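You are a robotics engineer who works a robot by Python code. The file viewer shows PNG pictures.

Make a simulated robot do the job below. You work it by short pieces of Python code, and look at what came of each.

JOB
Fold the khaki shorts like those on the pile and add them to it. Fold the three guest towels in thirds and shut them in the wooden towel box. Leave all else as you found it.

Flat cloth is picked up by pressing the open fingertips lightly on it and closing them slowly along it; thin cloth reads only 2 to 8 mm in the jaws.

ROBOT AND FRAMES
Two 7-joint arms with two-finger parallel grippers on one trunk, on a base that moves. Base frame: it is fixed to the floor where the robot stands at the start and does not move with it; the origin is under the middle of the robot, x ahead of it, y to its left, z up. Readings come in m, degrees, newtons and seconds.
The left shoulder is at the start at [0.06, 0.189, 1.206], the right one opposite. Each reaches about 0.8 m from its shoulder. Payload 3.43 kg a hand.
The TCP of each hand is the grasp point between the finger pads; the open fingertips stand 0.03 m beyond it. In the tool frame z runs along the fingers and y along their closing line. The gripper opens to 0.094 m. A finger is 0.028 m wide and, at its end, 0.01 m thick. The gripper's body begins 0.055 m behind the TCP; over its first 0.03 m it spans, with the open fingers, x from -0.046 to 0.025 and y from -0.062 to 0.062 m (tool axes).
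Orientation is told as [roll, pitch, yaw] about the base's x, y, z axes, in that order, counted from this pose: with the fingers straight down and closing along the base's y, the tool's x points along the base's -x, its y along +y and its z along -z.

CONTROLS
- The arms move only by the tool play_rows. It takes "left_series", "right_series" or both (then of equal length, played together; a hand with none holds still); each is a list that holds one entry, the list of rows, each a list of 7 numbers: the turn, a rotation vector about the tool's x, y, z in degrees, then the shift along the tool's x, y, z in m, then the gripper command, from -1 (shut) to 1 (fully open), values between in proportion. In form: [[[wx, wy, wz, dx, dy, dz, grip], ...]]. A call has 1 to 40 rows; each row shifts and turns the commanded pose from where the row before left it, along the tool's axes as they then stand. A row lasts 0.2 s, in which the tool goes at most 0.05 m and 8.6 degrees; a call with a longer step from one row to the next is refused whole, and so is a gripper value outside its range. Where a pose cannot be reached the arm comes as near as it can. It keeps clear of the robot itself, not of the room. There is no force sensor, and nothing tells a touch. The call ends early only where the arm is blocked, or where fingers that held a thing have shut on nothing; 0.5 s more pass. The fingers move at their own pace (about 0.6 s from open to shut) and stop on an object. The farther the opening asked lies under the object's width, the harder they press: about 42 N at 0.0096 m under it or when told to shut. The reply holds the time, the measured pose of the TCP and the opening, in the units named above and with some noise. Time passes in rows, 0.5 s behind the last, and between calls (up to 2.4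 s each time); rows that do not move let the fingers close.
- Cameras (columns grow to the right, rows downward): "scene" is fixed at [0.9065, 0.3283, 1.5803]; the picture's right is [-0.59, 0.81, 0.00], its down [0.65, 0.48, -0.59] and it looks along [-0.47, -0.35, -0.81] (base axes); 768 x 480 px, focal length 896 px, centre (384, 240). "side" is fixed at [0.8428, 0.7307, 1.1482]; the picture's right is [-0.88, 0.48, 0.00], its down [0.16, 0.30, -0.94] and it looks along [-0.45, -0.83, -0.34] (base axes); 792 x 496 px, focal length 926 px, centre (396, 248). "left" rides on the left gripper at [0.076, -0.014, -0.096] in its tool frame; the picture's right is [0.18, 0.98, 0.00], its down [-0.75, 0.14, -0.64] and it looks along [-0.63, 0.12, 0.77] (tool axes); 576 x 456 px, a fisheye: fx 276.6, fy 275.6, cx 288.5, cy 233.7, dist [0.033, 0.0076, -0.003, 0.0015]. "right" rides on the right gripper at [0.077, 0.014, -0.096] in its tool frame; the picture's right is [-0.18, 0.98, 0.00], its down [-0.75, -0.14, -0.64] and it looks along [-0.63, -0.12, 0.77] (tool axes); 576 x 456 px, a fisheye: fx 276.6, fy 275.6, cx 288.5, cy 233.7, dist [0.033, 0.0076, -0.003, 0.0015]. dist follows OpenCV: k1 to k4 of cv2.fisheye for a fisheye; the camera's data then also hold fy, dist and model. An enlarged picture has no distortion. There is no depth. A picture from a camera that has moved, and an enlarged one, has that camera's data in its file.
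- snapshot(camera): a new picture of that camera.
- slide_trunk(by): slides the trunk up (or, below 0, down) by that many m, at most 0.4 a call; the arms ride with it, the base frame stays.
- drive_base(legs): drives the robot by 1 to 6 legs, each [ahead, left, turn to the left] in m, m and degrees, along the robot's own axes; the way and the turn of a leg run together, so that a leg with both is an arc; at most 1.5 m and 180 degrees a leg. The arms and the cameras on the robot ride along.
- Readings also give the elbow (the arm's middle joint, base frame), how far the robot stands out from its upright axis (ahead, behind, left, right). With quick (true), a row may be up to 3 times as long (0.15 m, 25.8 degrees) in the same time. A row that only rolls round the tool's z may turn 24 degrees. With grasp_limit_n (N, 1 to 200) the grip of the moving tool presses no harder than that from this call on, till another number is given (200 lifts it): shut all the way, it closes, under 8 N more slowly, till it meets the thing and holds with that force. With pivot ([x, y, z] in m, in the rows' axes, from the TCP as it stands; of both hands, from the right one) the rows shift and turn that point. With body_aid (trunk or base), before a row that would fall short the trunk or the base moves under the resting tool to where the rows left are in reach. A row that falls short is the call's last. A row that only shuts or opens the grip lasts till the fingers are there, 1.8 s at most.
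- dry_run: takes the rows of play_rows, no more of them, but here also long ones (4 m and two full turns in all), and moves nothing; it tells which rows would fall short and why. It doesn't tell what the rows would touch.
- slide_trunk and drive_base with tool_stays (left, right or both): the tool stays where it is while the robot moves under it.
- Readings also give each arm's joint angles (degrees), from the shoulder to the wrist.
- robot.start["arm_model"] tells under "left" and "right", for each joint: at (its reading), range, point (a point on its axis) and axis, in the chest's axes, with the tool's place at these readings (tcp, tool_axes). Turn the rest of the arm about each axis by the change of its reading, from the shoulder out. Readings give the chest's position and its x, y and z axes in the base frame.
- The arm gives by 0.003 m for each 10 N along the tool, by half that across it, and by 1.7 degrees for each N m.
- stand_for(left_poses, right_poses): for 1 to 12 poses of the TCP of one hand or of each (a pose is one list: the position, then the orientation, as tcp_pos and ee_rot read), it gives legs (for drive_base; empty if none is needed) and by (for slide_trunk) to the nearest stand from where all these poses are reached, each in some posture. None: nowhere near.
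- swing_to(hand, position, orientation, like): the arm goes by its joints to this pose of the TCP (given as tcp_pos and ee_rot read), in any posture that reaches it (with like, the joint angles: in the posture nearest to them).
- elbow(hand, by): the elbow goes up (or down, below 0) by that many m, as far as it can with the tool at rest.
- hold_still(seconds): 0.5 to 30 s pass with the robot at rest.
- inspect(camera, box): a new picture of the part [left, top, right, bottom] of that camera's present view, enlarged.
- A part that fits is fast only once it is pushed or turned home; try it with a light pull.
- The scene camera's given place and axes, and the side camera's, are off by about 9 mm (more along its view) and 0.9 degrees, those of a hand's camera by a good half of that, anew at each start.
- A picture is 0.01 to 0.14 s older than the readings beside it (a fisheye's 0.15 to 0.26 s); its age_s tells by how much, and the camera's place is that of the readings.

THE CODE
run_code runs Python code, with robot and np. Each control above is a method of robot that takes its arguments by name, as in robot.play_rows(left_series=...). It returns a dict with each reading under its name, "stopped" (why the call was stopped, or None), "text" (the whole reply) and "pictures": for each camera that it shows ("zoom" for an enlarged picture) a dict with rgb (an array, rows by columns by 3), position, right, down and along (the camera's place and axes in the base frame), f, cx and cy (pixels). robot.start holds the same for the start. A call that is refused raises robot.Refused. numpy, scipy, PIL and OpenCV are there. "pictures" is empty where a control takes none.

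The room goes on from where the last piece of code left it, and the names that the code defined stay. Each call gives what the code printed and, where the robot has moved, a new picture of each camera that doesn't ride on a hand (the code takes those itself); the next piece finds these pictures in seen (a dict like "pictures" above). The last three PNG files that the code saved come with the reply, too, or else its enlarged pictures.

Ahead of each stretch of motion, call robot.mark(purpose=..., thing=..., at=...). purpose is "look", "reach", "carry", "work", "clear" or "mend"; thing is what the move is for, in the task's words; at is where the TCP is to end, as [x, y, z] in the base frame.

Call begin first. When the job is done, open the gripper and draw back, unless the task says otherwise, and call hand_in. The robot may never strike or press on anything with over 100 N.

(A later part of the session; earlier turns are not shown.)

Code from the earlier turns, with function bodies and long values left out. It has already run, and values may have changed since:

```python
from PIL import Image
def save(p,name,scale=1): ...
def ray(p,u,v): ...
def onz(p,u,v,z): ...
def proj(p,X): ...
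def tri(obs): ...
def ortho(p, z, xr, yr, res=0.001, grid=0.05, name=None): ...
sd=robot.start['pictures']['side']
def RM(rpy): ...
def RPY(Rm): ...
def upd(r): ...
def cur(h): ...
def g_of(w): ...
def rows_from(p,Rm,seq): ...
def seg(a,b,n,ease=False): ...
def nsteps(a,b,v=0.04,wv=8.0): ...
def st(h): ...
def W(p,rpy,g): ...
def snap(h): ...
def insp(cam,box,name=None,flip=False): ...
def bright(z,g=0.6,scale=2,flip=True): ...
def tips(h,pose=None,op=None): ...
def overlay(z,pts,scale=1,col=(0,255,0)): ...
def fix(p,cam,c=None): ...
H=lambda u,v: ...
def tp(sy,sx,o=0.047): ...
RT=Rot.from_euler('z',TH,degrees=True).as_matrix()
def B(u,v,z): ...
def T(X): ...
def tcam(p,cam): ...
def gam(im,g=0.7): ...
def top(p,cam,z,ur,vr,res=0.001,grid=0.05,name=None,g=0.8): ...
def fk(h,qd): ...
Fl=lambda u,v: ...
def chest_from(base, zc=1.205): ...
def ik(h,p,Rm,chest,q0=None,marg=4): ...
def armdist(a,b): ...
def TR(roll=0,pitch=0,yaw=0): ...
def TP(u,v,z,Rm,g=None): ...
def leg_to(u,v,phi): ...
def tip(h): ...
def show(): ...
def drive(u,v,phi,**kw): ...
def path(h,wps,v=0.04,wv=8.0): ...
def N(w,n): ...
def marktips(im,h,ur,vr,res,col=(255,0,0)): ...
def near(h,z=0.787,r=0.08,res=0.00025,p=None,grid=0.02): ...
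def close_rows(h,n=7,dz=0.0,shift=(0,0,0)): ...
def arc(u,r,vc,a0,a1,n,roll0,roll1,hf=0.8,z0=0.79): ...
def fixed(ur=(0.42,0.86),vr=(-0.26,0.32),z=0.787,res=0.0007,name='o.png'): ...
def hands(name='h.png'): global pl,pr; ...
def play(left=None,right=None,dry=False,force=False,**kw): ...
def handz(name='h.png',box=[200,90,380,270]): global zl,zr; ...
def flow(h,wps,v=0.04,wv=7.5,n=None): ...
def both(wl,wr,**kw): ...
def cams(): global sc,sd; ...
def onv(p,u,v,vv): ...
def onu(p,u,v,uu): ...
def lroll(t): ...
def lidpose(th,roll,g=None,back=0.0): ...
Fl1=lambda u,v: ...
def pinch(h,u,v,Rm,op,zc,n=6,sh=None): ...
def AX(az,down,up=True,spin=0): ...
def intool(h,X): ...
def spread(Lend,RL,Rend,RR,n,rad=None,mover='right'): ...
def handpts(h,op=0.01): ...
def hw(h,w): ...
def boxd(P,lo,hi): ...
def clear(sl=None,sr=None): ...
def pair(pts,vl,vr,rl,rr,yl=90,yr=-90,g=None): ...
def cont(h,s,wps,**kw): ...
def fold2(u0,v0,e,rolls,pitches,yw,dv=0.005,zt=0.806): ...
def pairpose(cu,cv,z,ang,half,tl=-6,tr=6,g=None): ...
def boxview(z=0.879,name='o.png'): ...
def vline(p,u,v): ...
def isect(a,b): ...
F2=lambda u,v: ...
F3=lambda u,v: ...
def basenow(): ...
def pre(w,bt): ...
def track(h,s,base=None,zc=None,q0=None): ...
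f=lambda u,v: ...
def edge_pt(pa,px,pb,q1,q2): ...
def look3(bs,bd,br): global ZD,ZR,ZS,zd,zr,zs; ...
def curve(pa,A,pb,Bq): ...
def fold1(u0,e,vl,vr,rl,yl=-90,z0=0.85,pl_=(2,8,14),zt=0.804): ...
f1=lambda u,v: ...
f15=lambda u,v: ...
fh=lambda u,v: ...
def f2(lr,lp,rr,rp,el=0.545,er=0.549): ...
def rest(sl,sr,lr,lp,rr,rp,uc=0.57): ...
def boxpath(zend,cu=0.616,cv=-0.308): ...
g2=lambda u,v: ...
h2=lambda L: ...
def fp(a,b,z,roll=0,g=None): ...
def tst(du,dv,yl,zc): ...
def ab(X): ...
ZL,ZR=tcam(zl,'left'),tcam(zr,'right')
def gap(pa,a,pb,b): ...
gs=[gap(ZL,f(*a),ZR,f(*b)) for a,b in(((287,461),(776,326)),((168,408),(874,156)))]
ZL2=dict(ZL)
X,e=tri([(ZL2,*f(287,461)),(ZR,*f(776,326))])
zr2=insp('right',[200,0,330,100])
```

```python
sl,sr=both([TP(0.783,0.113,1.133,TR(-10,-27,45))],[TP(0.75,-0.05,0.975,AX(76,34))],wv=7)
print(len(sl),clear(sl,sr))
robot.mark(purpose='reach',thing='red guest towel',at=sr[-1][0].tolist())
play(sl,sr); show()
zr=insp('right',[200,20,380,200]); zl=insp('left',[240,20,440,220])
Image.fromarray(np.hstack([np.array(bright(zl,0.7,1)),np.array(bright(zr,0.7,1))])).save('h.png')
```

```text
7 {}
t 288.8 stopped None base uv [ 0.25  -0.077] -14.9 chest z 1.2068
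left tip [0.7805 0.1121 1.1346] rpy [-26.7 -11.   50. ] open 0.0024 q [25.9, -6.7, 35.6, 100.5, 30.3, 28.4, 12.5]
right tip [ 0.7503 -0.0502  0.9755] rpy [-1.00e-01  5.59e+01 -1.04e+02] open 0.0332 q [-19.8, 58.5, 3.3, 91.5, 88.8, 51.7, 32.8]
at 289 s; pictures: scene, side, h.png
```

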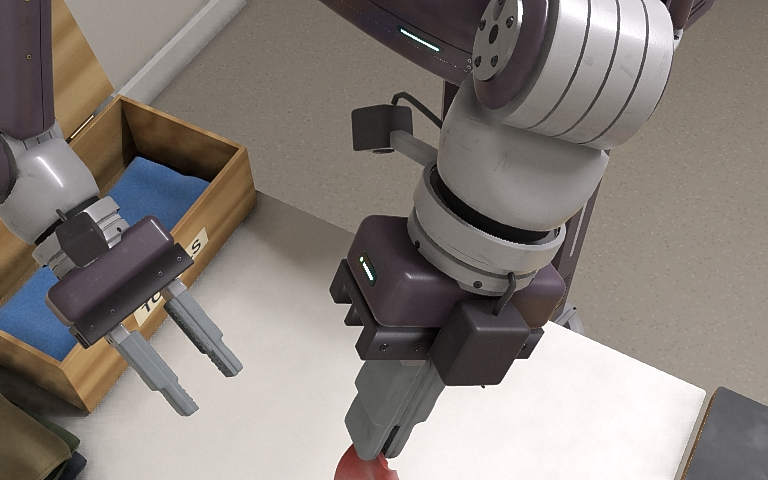

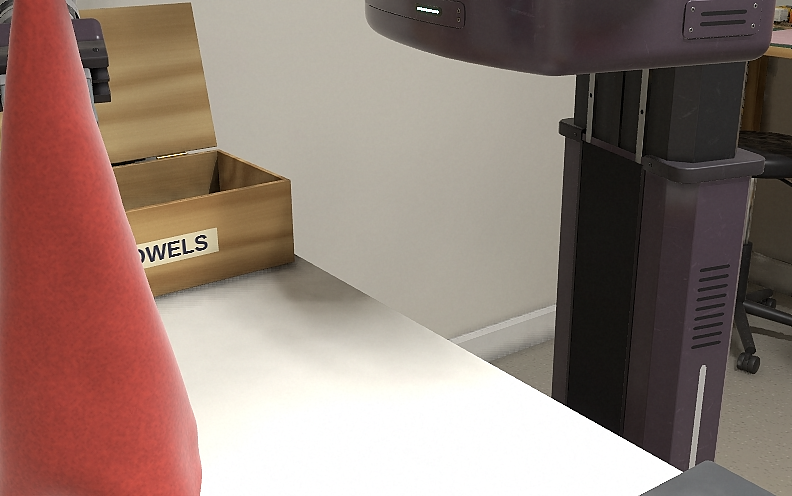

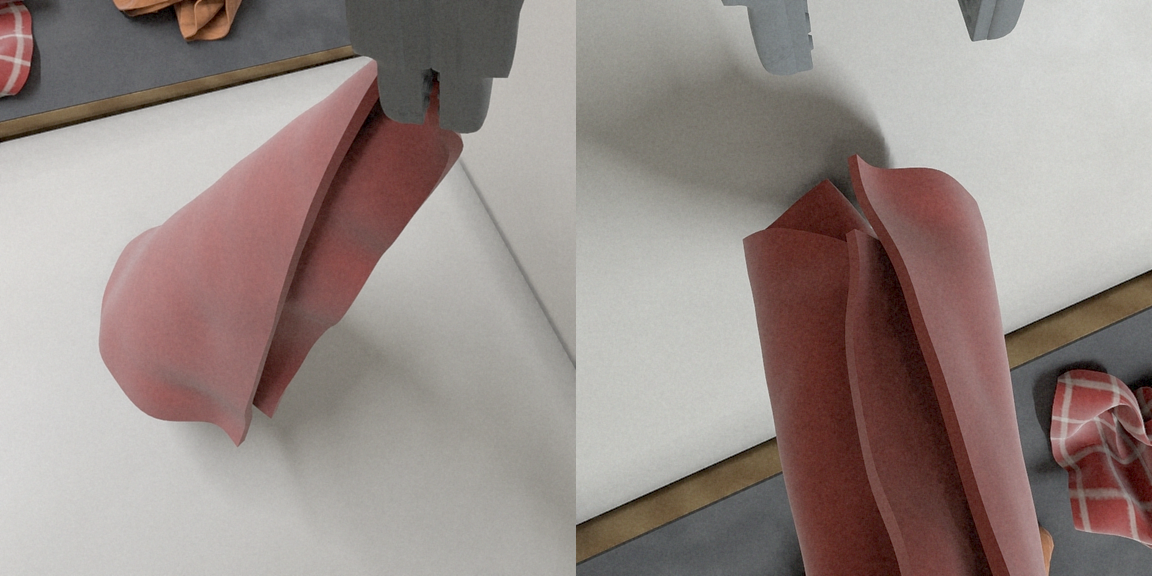

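```python
zr=insp('right',[220,50,360,190]); zl=insp('left',[280,20,440,180]); ZL,ZR=tcam(zl,'left'),tcam(zr,'right')
Image.fromarray(np.hstack([np.array(bright(zl,0.7,1)),np.array(bright(zr,0.7,1))])).save('h.png')
```

```text
at 289 s; pictures: h.png
```

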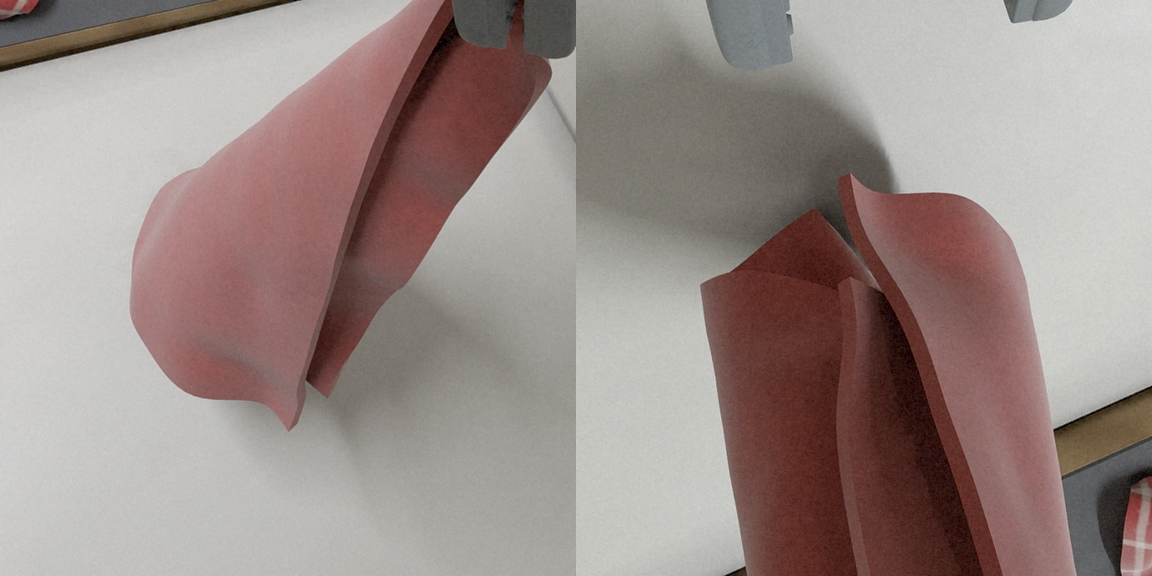

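```python
gs=[gap(ZL,f(*a),ZR,f(*b)) for a,b in(((328,398),(846,280)),((290,430),(846,175)))]; print(gs)
ZL2=dict(ZL); ZL2['position']=ZL['position']+np.mean(gs,0)
for nm,a,b in(('short',(328,398),(846,280)),('long',(290,430),(846,175))):
    print(nm,tri([(ZL2,*f(*a)),(ZR,*f(*b))]))
print('lower'); curve(ZL2,[(318,390),(308,381)],ZR,[(850,278),(870,286),(884,293)])
print('edge'); curve(ZL2,[(342,368),(360,335),(378,307)],ZR,[(844,282),(848,330),(842,400),(846,470),(858,530),(865,576)])
print('longedge'); curve(ZL2,[(300,405),(304,375),(315,330),(330,280),(345,235)],ZR,[(845,177),(852,225),(880,280),(915,345),(945,430),(970,510),(990,576)]);
zl=insp('left',[280,20,440,180]);zr3=insp('right',[220,50,360,190]); Image.fromarray(np.hstack([np.array(bright(zl,0.7,1)),np.array(bright(zr3,0.7,1))])).save('h.png')
```

```text
[array([0.00373296, 0.00052011, 0.00111302]), array([0.00348679, 0.0006118 , 0.00086186])]
short (array([0.7909, 0.0631, 0.9072]), [0.0001, 0.0001])
long (array([0.7844, 0.06  , 0.8684]), [0.0001, 0.0001])
lower
(318, 390) [855. 280.] (array([0.7894, 0.0674, 0.9035]), [0.0, 0.0])
(308, 381) [866. 284.] (array([0.7875, 0.0722, 0.9013]), [0.0, 0.0])
edge
(342, 368) [847. 342.] (array([0.795 , 0.0695, 0.9208]), [0.0, 0.0])
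(360, 335) [843. 414.] (array([0.8005, 0.0759, 0.935 ]), [0.0, 0.0])
(378, 307) [855. 513.] (array([0.8024, 0.0805, 0.9565]), [0.0, 0.0])
longedge
(300, 405) [852. 225.] (array([0.7869, 0.0661, 0.8834]), [0.0, 0.0])
(304, 375) [920. 360.] (array([0.7785, 0.0747, 0.9301]), [0.0, 0.0])
(315, 330) [967. 499.] (array([0.7777, 0.0848, 0.9605]), [0.0, 0.0])
(330, 280) [989. 574.] (array([0.7812, 0.0954, 0.9711]), [0.0029, 0.0029])
(345, 235) [990. 576.] (array([0.7873, 0.1058, 0.9672]), [0.0084, 0.0084])
at 289 s; pictures: h.png
```

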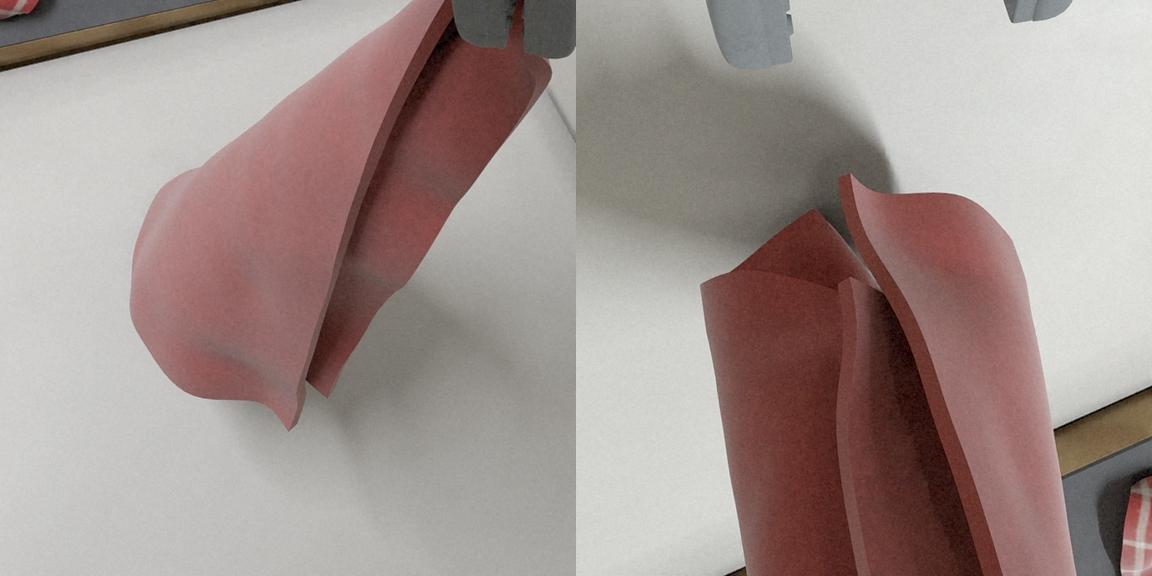

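```python
Rg=AX(80,34); d_=RT.T@Rg[:,2]; g28=g_of(0.028)
X1=np.array([0.8095,0.092,0.938]); X2=np.array([0.797,0.090,0.909])
s=flow('right',[TP(*(X1-0.06*d_),Rg,g28),TP(*(X1-0.025*d_),Rg),TP(*X1,Rg)],v=0.024)
s2=s+cont('right',s,[TP(*X2,Rg)],n=3)
print(len(s),clear(None,s2),play(None,s2,dry=True))
play(None,s); show()
zr=insp('right',[210,80,370,240]); zl=insp('left',[280,20,440,180])
Image.fromarray(np.hstack([np.array(bright(zl,0.7,1)),np.array(bright(zr,0.7,1))])).save('h.png')
```

```text
7 {} every row is in reach
t 291.2 stopped None base uv [ 0.25  -0.077] -14.9 chest z 1.2067
left tip [0.7807 0.1122 1.1345] rpy [-26.7 -11.   50. ] open 0.0024 q [25.8, -6.7, 35.6, 100.6, 30.2, 28.4, 12.7]
right tip [0.8099 0.0917 0.9389] rpy [  -0.3   56.  -100.3] open 0.0273 q [-33.8, 83.1, -6.3, 55.6, 79.0, 47.8, 60.9]
at 291 s; pictures: scene, side, h.png
```

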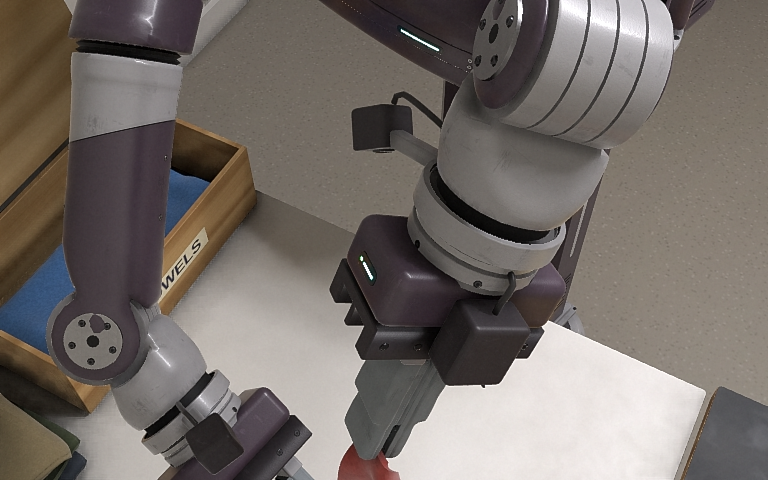

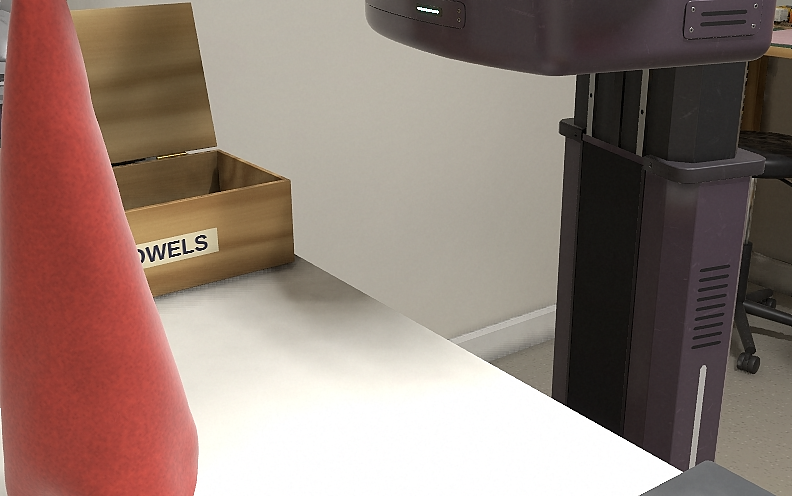

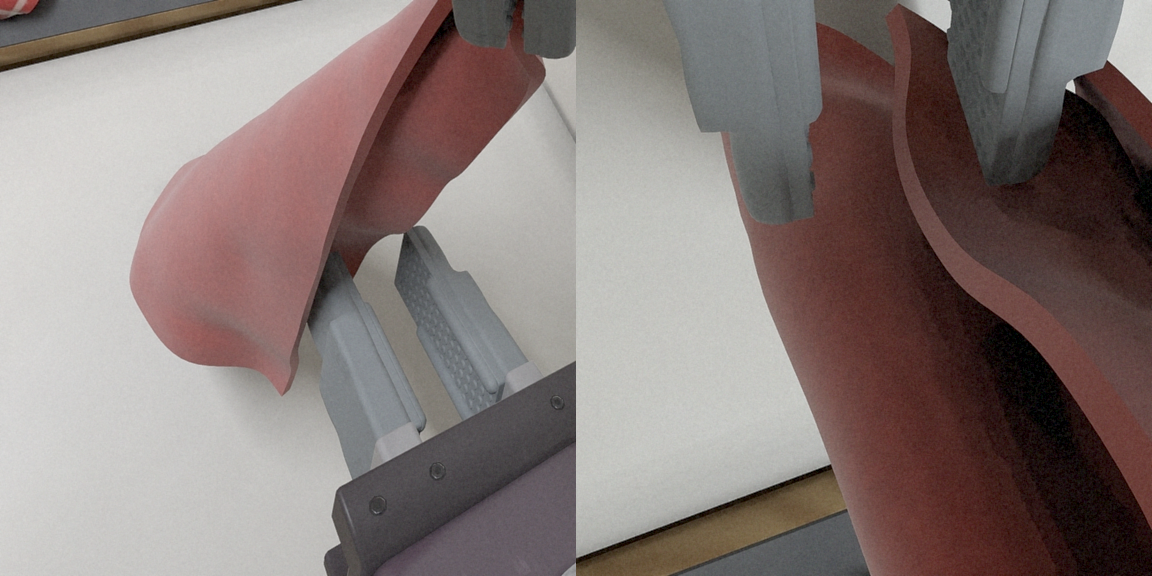

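```python
zr=insp('right',[210,110,370,270]); zl=insp('left',[280,20,440,180]); ZL,ZR=tcam(zl,'left'),tcam(zr,'right')
Image.fromarray(np.hstack([np.array(bright(zl,0.7,1)),np.array(bright(zr,0.7,1))])).save('h.png')
```

```text
at 293 s; pictures: h.png
```

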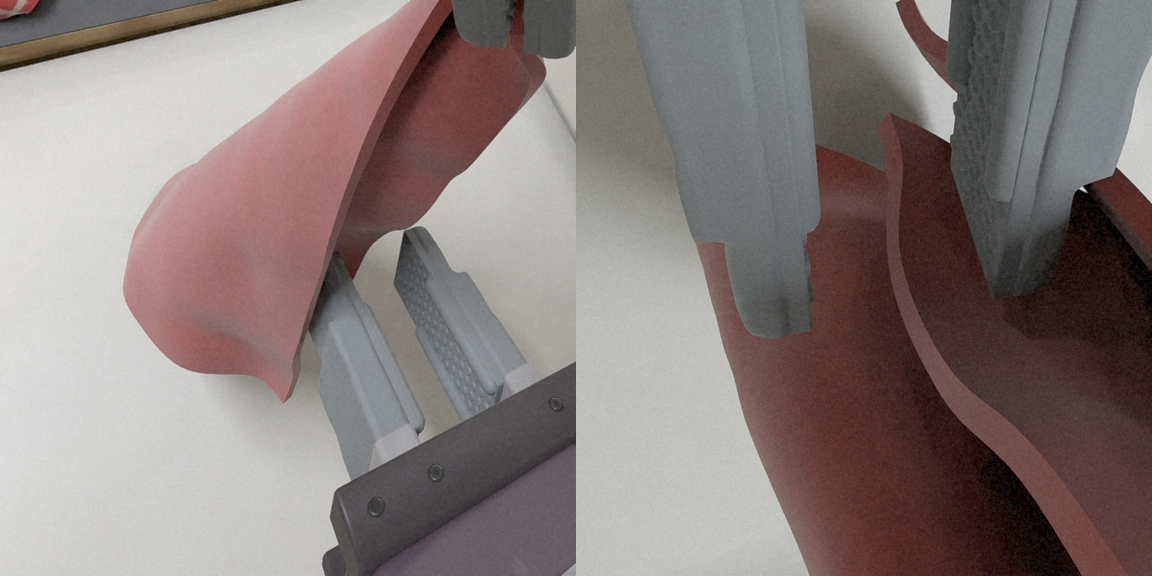

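```python
o,d=ray(ZR,*f(886,118))
for z in(0.900,0.905,0.91): X=o+d*(z-o[2])/d[2]; print(X.round(4),np.linalg.norm(X-tip('left')).round(4),(575-proj(ZL2,X)).round())
print('lower',[onz(ZR,*f(945,145),z).round(4) for z in(0.897,0.902)],'long',onz(ZR,*f(900,2),0.867).round(4))
print(np.linalg.norm(np.array([0.7909,0.0631,0.9072])-tip('left')))
```

```text
[0.8012 0.085  0.9   ] 0.237 [327. 329.]
[0.8016 0.0835 0.905 ] 0.2322 [333. 330.]
[0.8021 0.0819 0.91  ] 0.2275 [339. 331.]
lower [array([0.7906, 0.0958, 0.897 ]), array([0.7913, 0.0939, 0.902 ])] long [0.7871 0.0695 0.867 ]
0.23276479087049998
at 293 s; pictures: none, as the robot has not moved
```

```python
s=flow('right',[TP(0.794,0.094,0.909,Rg)],n=3)
play(None,s); show()
zr=insp('right',[210,100,370,260]); zl=insp('left',[280,20,440,180]); ZL,ZR=tcam(zl,'left'),tcam(zr,'right')
Image.fromarray(np.hstack([np.array(bright(zl,0.7,1)),np.array(bright(zr,0.7,1))])).save('h.png')
```

```text
t 293.7 stopped None base uv [ 0.25  -0.077] -14.9 chest z 1.2066
left tip [0.7806 0.1121 1.1346] rpy [-26.7 -11.   50. ] open 0.0024 q [25.8, -6.7, 35.6, 100.6, 30.2, 28.4, 12.7]
right tip [0.7943 0.0935 0.9091] rpy [  -0.2   56.1 -100.4] open 0.0273 q [-34.6, 84.0, -3.8, 57.1, 84.0, 46.5, 54.4]
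at 294 s; pictures: scene, side, h.png
```

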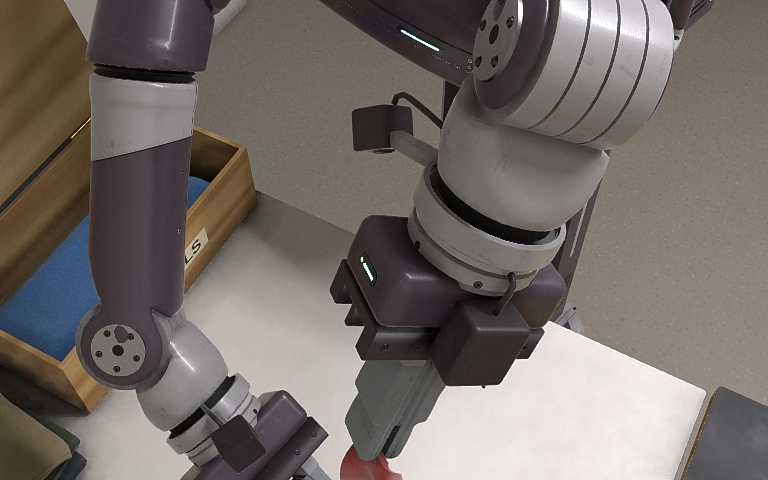

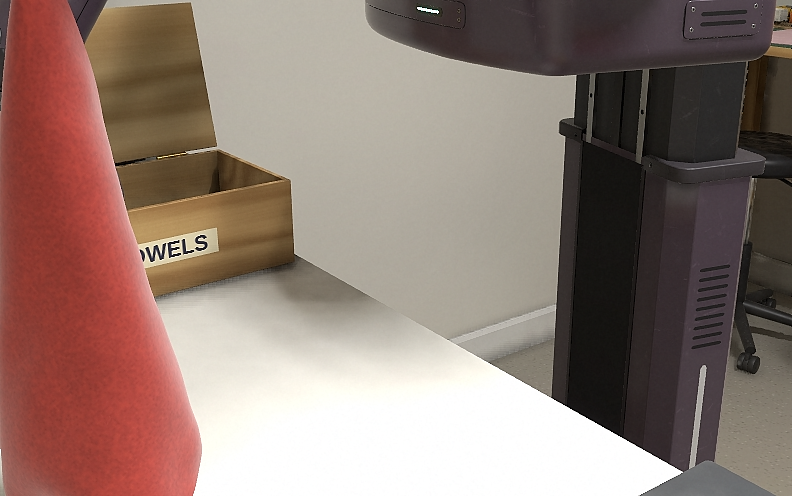

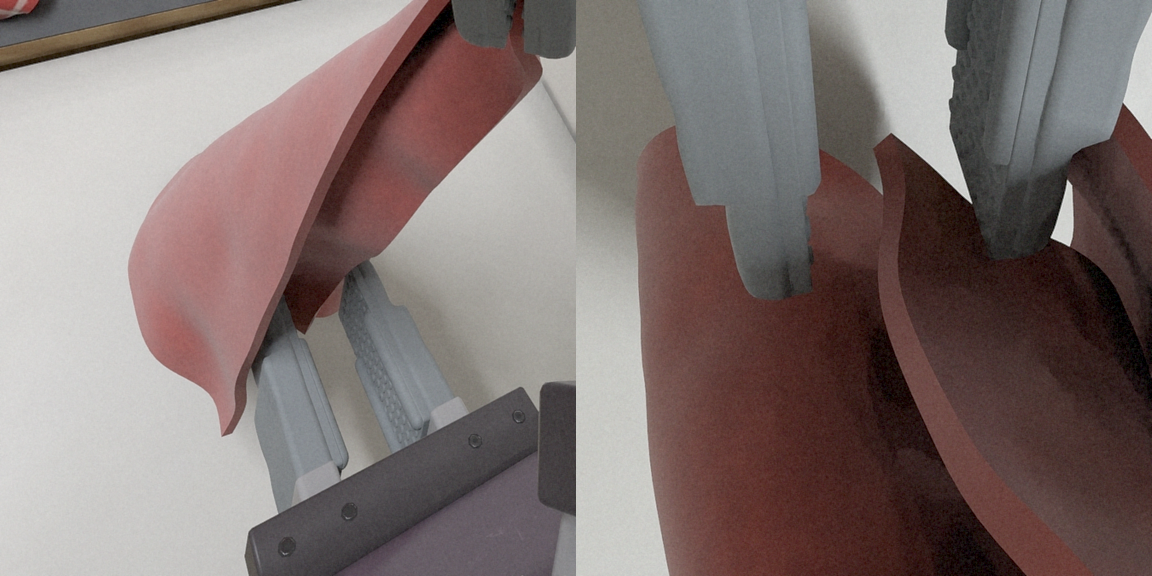

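```python
ZL2=dict(ZL); ZL2['position']=ZL['position']+np.mean(gs,0)
X,e=tri([(ZL2,*f(304,334)),(ZR,*f(883,141))]); print(X,e,intool('right',X))
print(intool('right',onz(ZR,*f(975,205),0.897)),intool('right',onz(ZR,*f(888,270),0.93)))
zr=insp('right',[210,100,370,260]); zl=insp('left',[280,20,440,180]); ZL,ZR=tcam(zl,'left'),tcam(zr,'right')
Image.fromarray(np.hstack([np.array(bright(zl,0.7,1)),np.array(bright(zr,0.7,1))])).save('h.png')
```

```text
[0.792  0.0881 0.8997] [0.0, 0.0] [-0.011  -0.0012  0.0305]
[-0.0041 -0.0174  0.0455] [0.0191 0.0042 0.0208]
at 294 s; pictures: h.png
```

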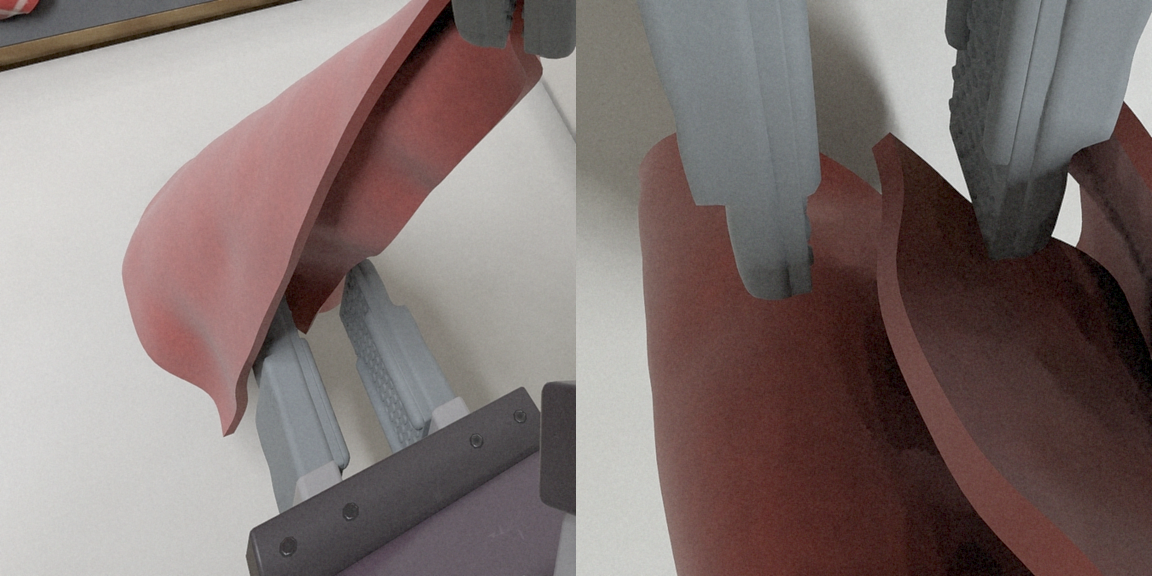

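```python
g44=g_of(0.046)
s=path('right',[N(TP(0.785,0.089,0.907,Rg,g44),2),N(TP(0.786,0.104,0.902,Rg,g44),2)])
print(clear(None,s))
play(None,s); show()
zr=insp('right',[200,100,380,280]); zl=insp('left',[280,20,440,180]); ZL,ZR=tcam(zl,'left'),tcam(zr,'right')
Image.fromarray(np.hstack([np.array(bright(zl,0.7,1)),np.array(bright(zr,0.7,1))])).save('h.png')
```

```text
{}
t 295.6 stopped None base uv [ 0.25  -0.077] -14.9 chest z 1.2066
left tip [0.7806 0.1123 1.1345] rpy [-26.7 -11.   50. ] open 0.0024 q [25.8, -6.7, 35.6, 100.6, 30.2, 28.4, 12.7]
right tip [0.7862 0.1041 0.9029] rpy [  -0.4   56.  -100.4] open 0.0456 q [-35.9, 83.9, -3.1, 57.5, 85.8, 45.6, 53.1]
at 296 s; pictures: scene, side, h.png
```

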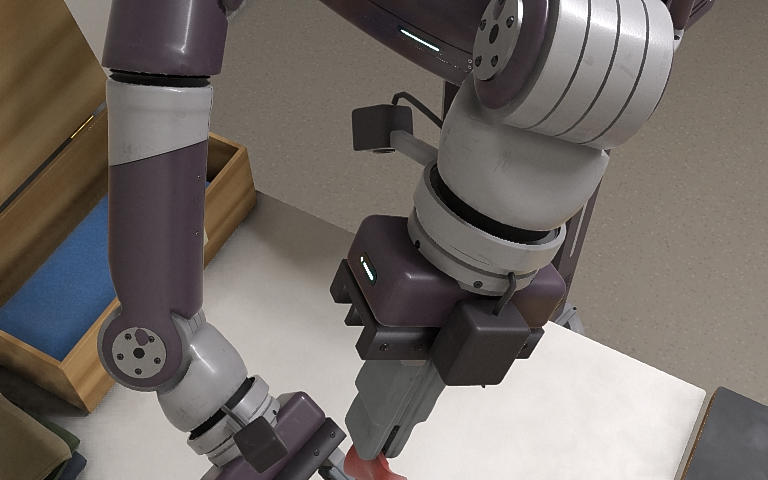

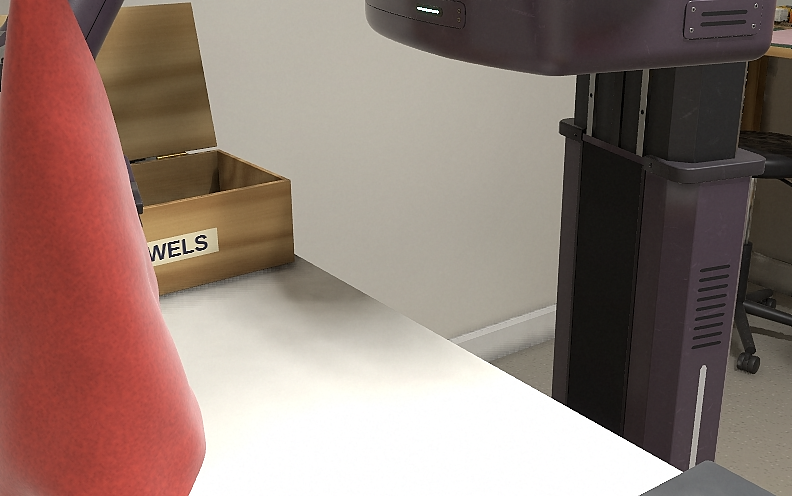

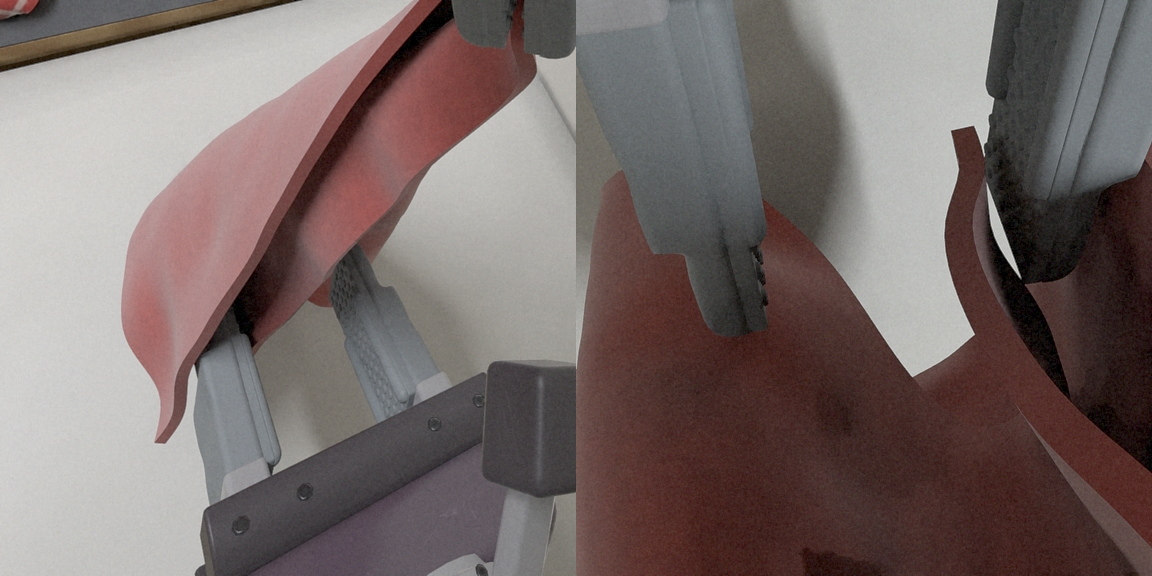

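```python
zr=insp('right',[200,100,380,280]); zl=insp('left',[320,40,420,140]); ZL,ZR=tcam(zl,'left'),tcam(zr,'right'); ZL2=dict(ZL); ZL2['position']=ZL['position']+np.mean(gs,0)
o,d=ray(ZR,*f(963,128))
for z in(0.900,0.905,0.91): X=o+d*(z-o[2])/d[2]; print(X.round(4),np.linalg.norm(X-tip('left')).round(4),(575-proj(ZL2,X)).round(),intool('right',X))
Image.fromarray(np.hstack([np.array(bright(zl,0.6,1)),np.array(bright(zr,0.6,1))])).save('h.png')
```

```text
[0.766  0.0897 0.9   ] 0.236 [217. 423.] [-0.0124 -0.0174  0.017 ]
[0.767 0.088 0.905] 0.2312 [227. 424.] [-0.0091 -0.0161  0.0129]
[0.768  0.0863 0.91  ] 0.2264 [238. 425.] [-0.0058 -0.0148  0.0089]
at 296 s; pictures: h.png
```

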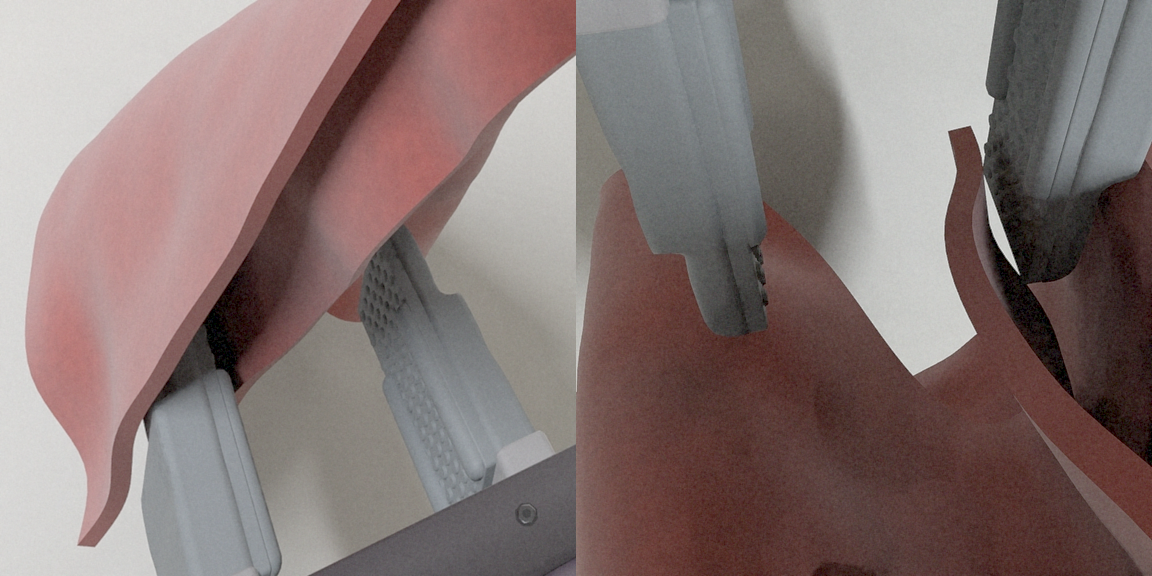

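```python
t_=np.array([0.786,0.104,0.902]); lat=np.array([0.985,-0.174,0]); fw=np.array([0.174,0.985,0])
s=[TP(*(t_+0.007*fw-0.006*lat),Rg,g_of(0.034)),TP(*(t_+0.008*fw-0.012*lat),Rg,g_of(0.02)),TP(*(t_+0.008*fw-0.017*lat),Rg,g_of(0.006)),TP(*(t_+0.008*fw-0.018*lat),Rg,-1.)]
play(None,s); show()
zr=insp('right',[200,100,380,280]); zl=insp('left',[320,40,420,140])
Image.fromarray(np.hstack([np.array(bright(zl,0.6,1)),np.array(bright(zr,0.6,1))])).save('h.png')
```

```text
t 302.3 stopped None base uv [ 0.25  -0.077] -14.9 chest z 1.2066
left tip [0.7806 0.1121 1.1345] rpy [-26.7 -11.   50. ] open 0.0024 q [25.8, -6.7, 35.6, 100.6, 30.2, 28.4, 12.7]
right tip [0.7698 0.1146 0.9026] rpy [  -0.2   55.9 -100.1] open 0.007 q [-37.7, 81.0, -0.9, 61.4, 89.9, 44.4, 48.8]
at 302 s; pictures: scene, side, h.png
```

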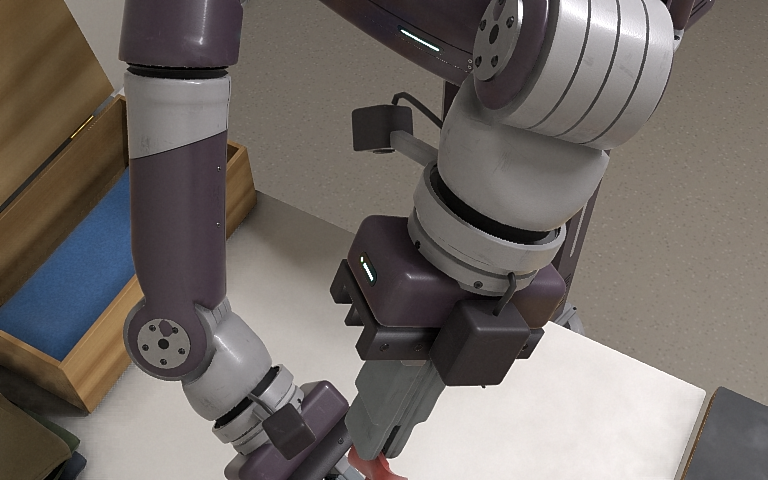

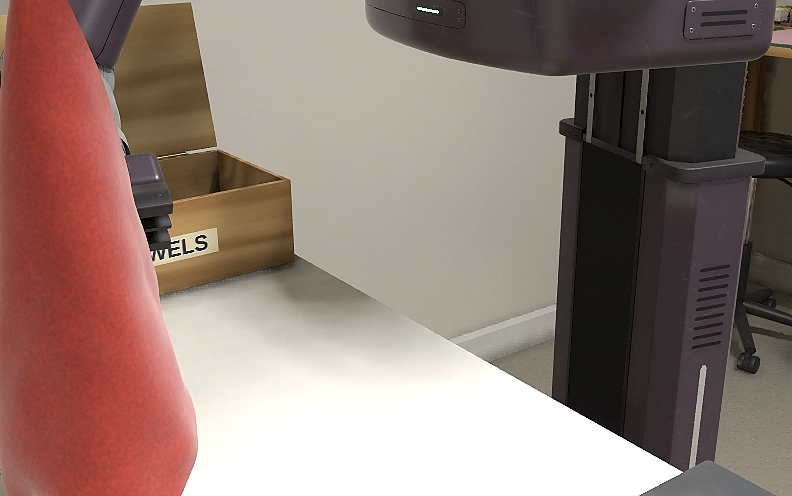

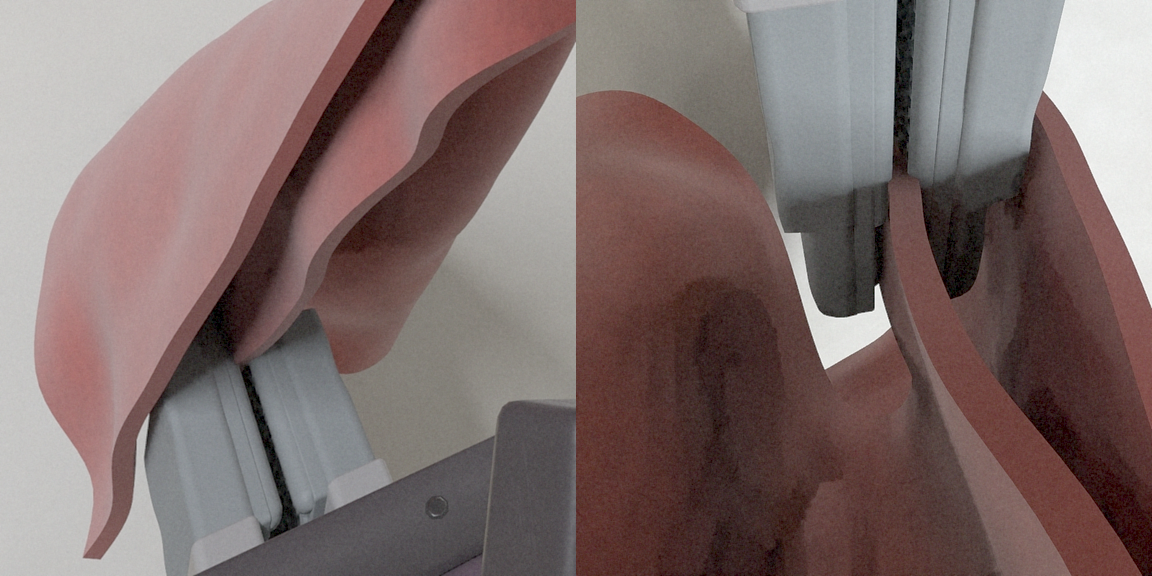

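```python
vl,vr=0.125,-0.095
sl,sr=spread((0.81,vl,1.115),TR(-24,-20,90),(0.81,vr,1.093),TR(4,-20,-90),14)
dn=[(0.74,1.08,-15),(0.65,1.005,-9),(0.595,0.91,-3),(0.578,0.858,0)]
wl=[TP(u,vl,z,TR(-24,p,90)) for u,z,p in dn]; wr=[TP(u+du,vr,z-dz,TR(r,p,-90)) for (u,z,p),r,dz,du in zip(dn,(3,1,-1,-2),(0.022,0.018,0.012,0.008),(0,0.003,0.007,0.01))]
a,b=sl+cont('left',sl,wl,n=11),sr+cont('right',sr,wr,n=11)
print(len(a),clear(a,b)); t=play(a,b,dry=True); print(t)
if 'short' not in t:
    robot.mark(purpose='work',thing='red guest towel',at=sr[-1][0].tolist())
    play(sl,sr); show(); hands()
```

```text
25 {'hands': (0.041, 24)}
every row is in reach
t 306.3 stopped None base uv [ 0.25  -0.077] -14.9 chest z 1.2066
left tip [0.8073 0.1236 1.1162] rpy [-20.2  23.8  89.8] open 0.0024 q [33.7, 10.3, 28.7, 90.4, 41.5, 45.1, 47.0]
right tip [ 0.8099 -0.0952  1.0929] rpy [ 19.8   4.1 -89.9] open 0.007 q [-34.3, 48.0, -10.0, 81.3, -4.2, 40.6, 112.5]
at 306 s; pictures: scene, side, h.png
```

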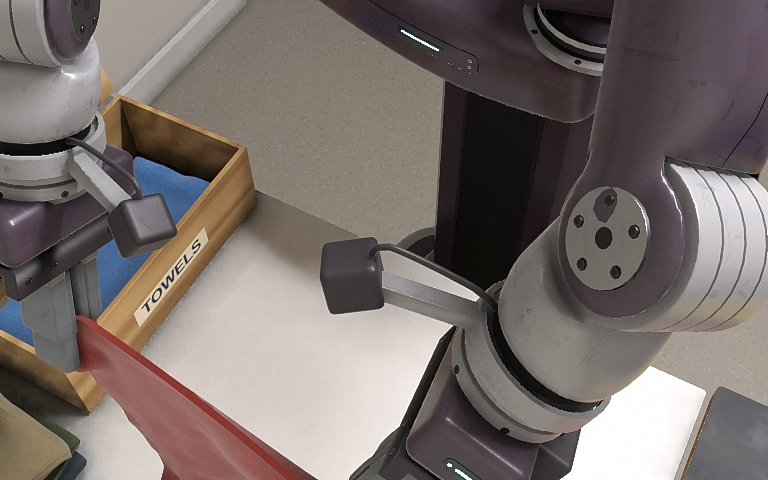

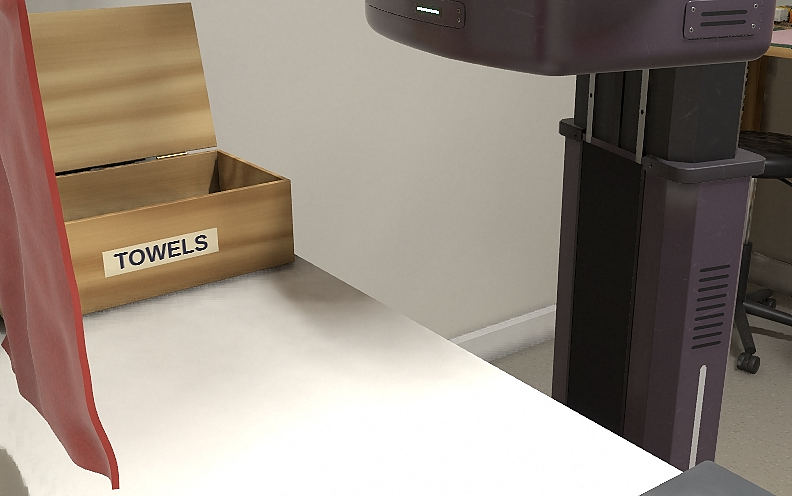

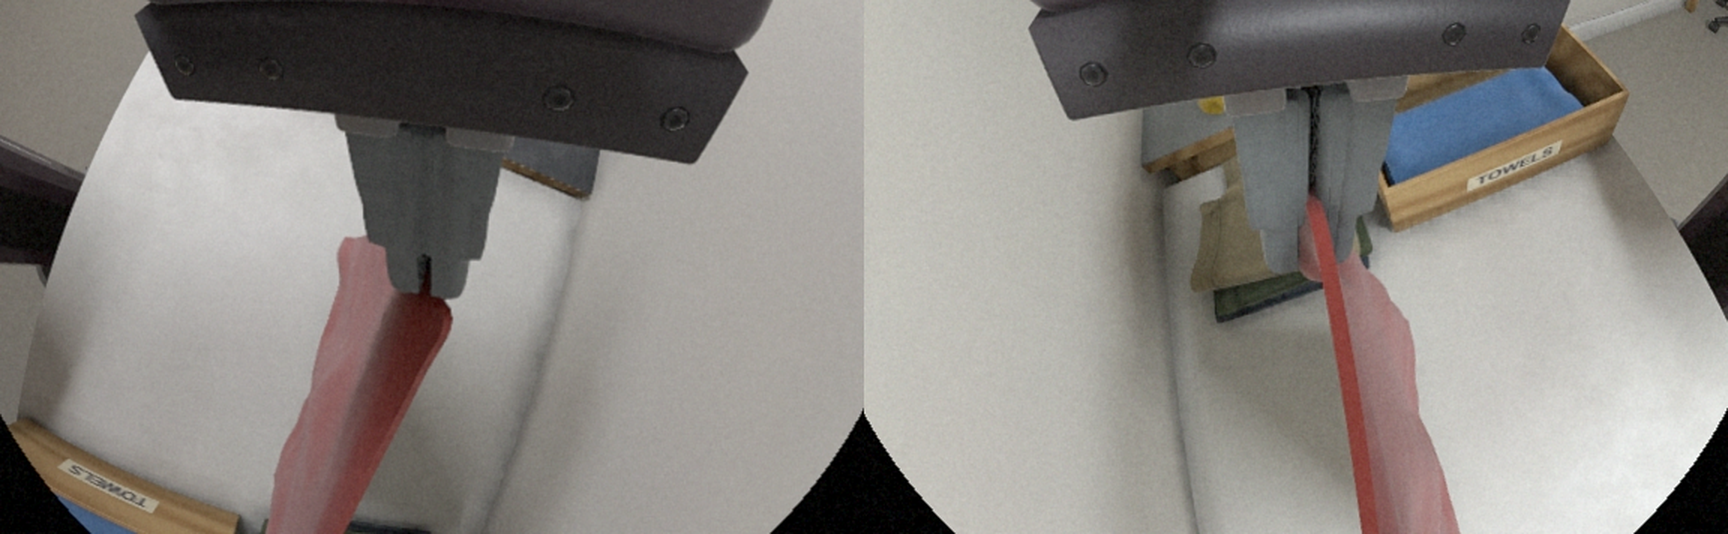

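```python
handz(); cams(); Image.fromarray(sd['rgb']).save('z1.png')
```

```text
at 309 s; pictures: h.png, z1.png
```

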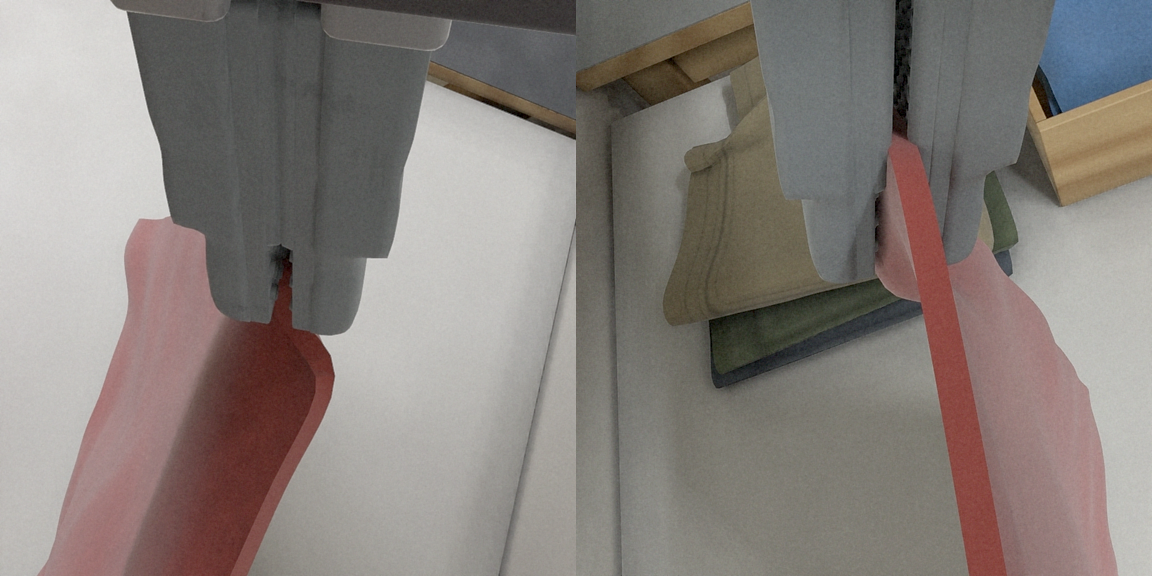

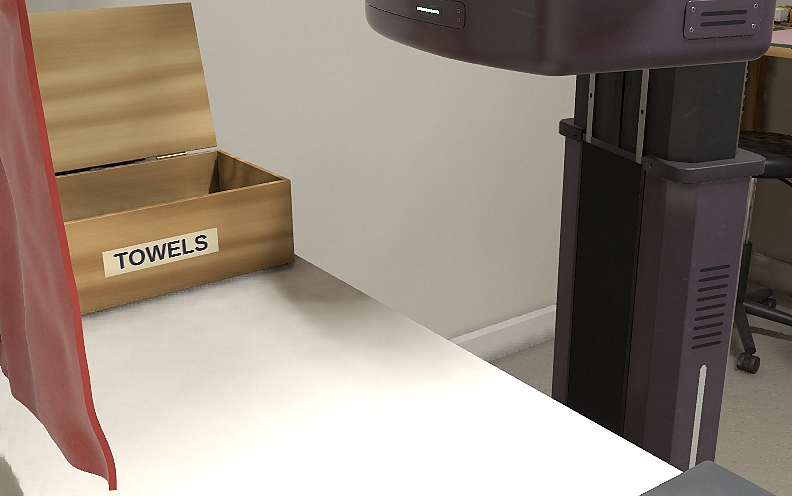

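```python
ZL=tcam(zl,'left'); print(tri([(ZL,*f(139,220)),(sd,113,490)]))
for px in((4,372),(40,420),(75,462)):
    print([onu(sd,*px,u).round(3) for u in(0.79,0.80,0.81)])
print([onv(sd,*px,0.135).round(3) for px in((25,0),(60,220),(92,405),(113,490))])
```

```text
(array([0.7907, 0.1439, 0.8341]), [0.0039, 0.0039])
[array([ 0.79 , -0.145,  0.787]), array([ 0.8  , -0.088,  0.814]), array([ 0.81 , -0.032,  0.841])]
[array([ 0.79 , -0.039,  0.792]), array([0.8  , 0.009, 0.818]), array([0.81 , 0.058, 0.845])]
[array([0.79 , 0.046, 0.8  ]), array([0.8  , 0.088, 0.826]), array([0.81 , 0.13 , 0.853])]
[array([0.801, 0.135, 1.11 ]), array([0.8  , 0.135, 0.998]), array([0.797, 0.135, 0.888]), array([0.792, 0.135, 0.829])]
at 309 s; pictures: none, as the robot has not moved
```

```python
dn=[(0.812,1.088,-19),(0.742,1.054,-15),(0.652,0.982,-9),(0.598,0.895,-3),(0.582,0.85,0)]
wl=[TP(u,vl,z,TR(-24,p,90)) for u,z,p in dn]; wr=[TP(u+du,vr,z-dz,TR(r,p,-90)) for (u,z,p),r,dz,du in zip(dn,(4,3,1,-1,-2),(0.02,0.018,0.014,0.008,0.002),(0,0,0.003,0.007,0.01))]
sl,sr=both(wl,wr,v=0.034)
print(len(sl),clear(sl,sr))
robot.mark(purpose='work',thing='red guest towel',at=sr[-1][0].tolist())
play(sl,sr); show(); fixed(); hands()
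```

```text
11 {'hands': (0.041, 10)}
t 311.9 stopped None base uv [ 0.25  -0.077] -14.9 chest z 1.2067
left tip [0.5788 0.1244 0.8506] rpy [-0.3 24.1 90.2] open 0.0024 q [46.0, 19.0, 66.2, 93.5, 57.7, 24.8, 1.9]
right tip [ 0.5918 -0.0952  0.8479] rpy [  0.3  -2.2 -90.2] open 0.007 q [-44.8, 53.4, 10.9, 102.9, -8.6, 13.8, 128.3]
at 312 s; pictures: scene, side, o.png, h.png
```

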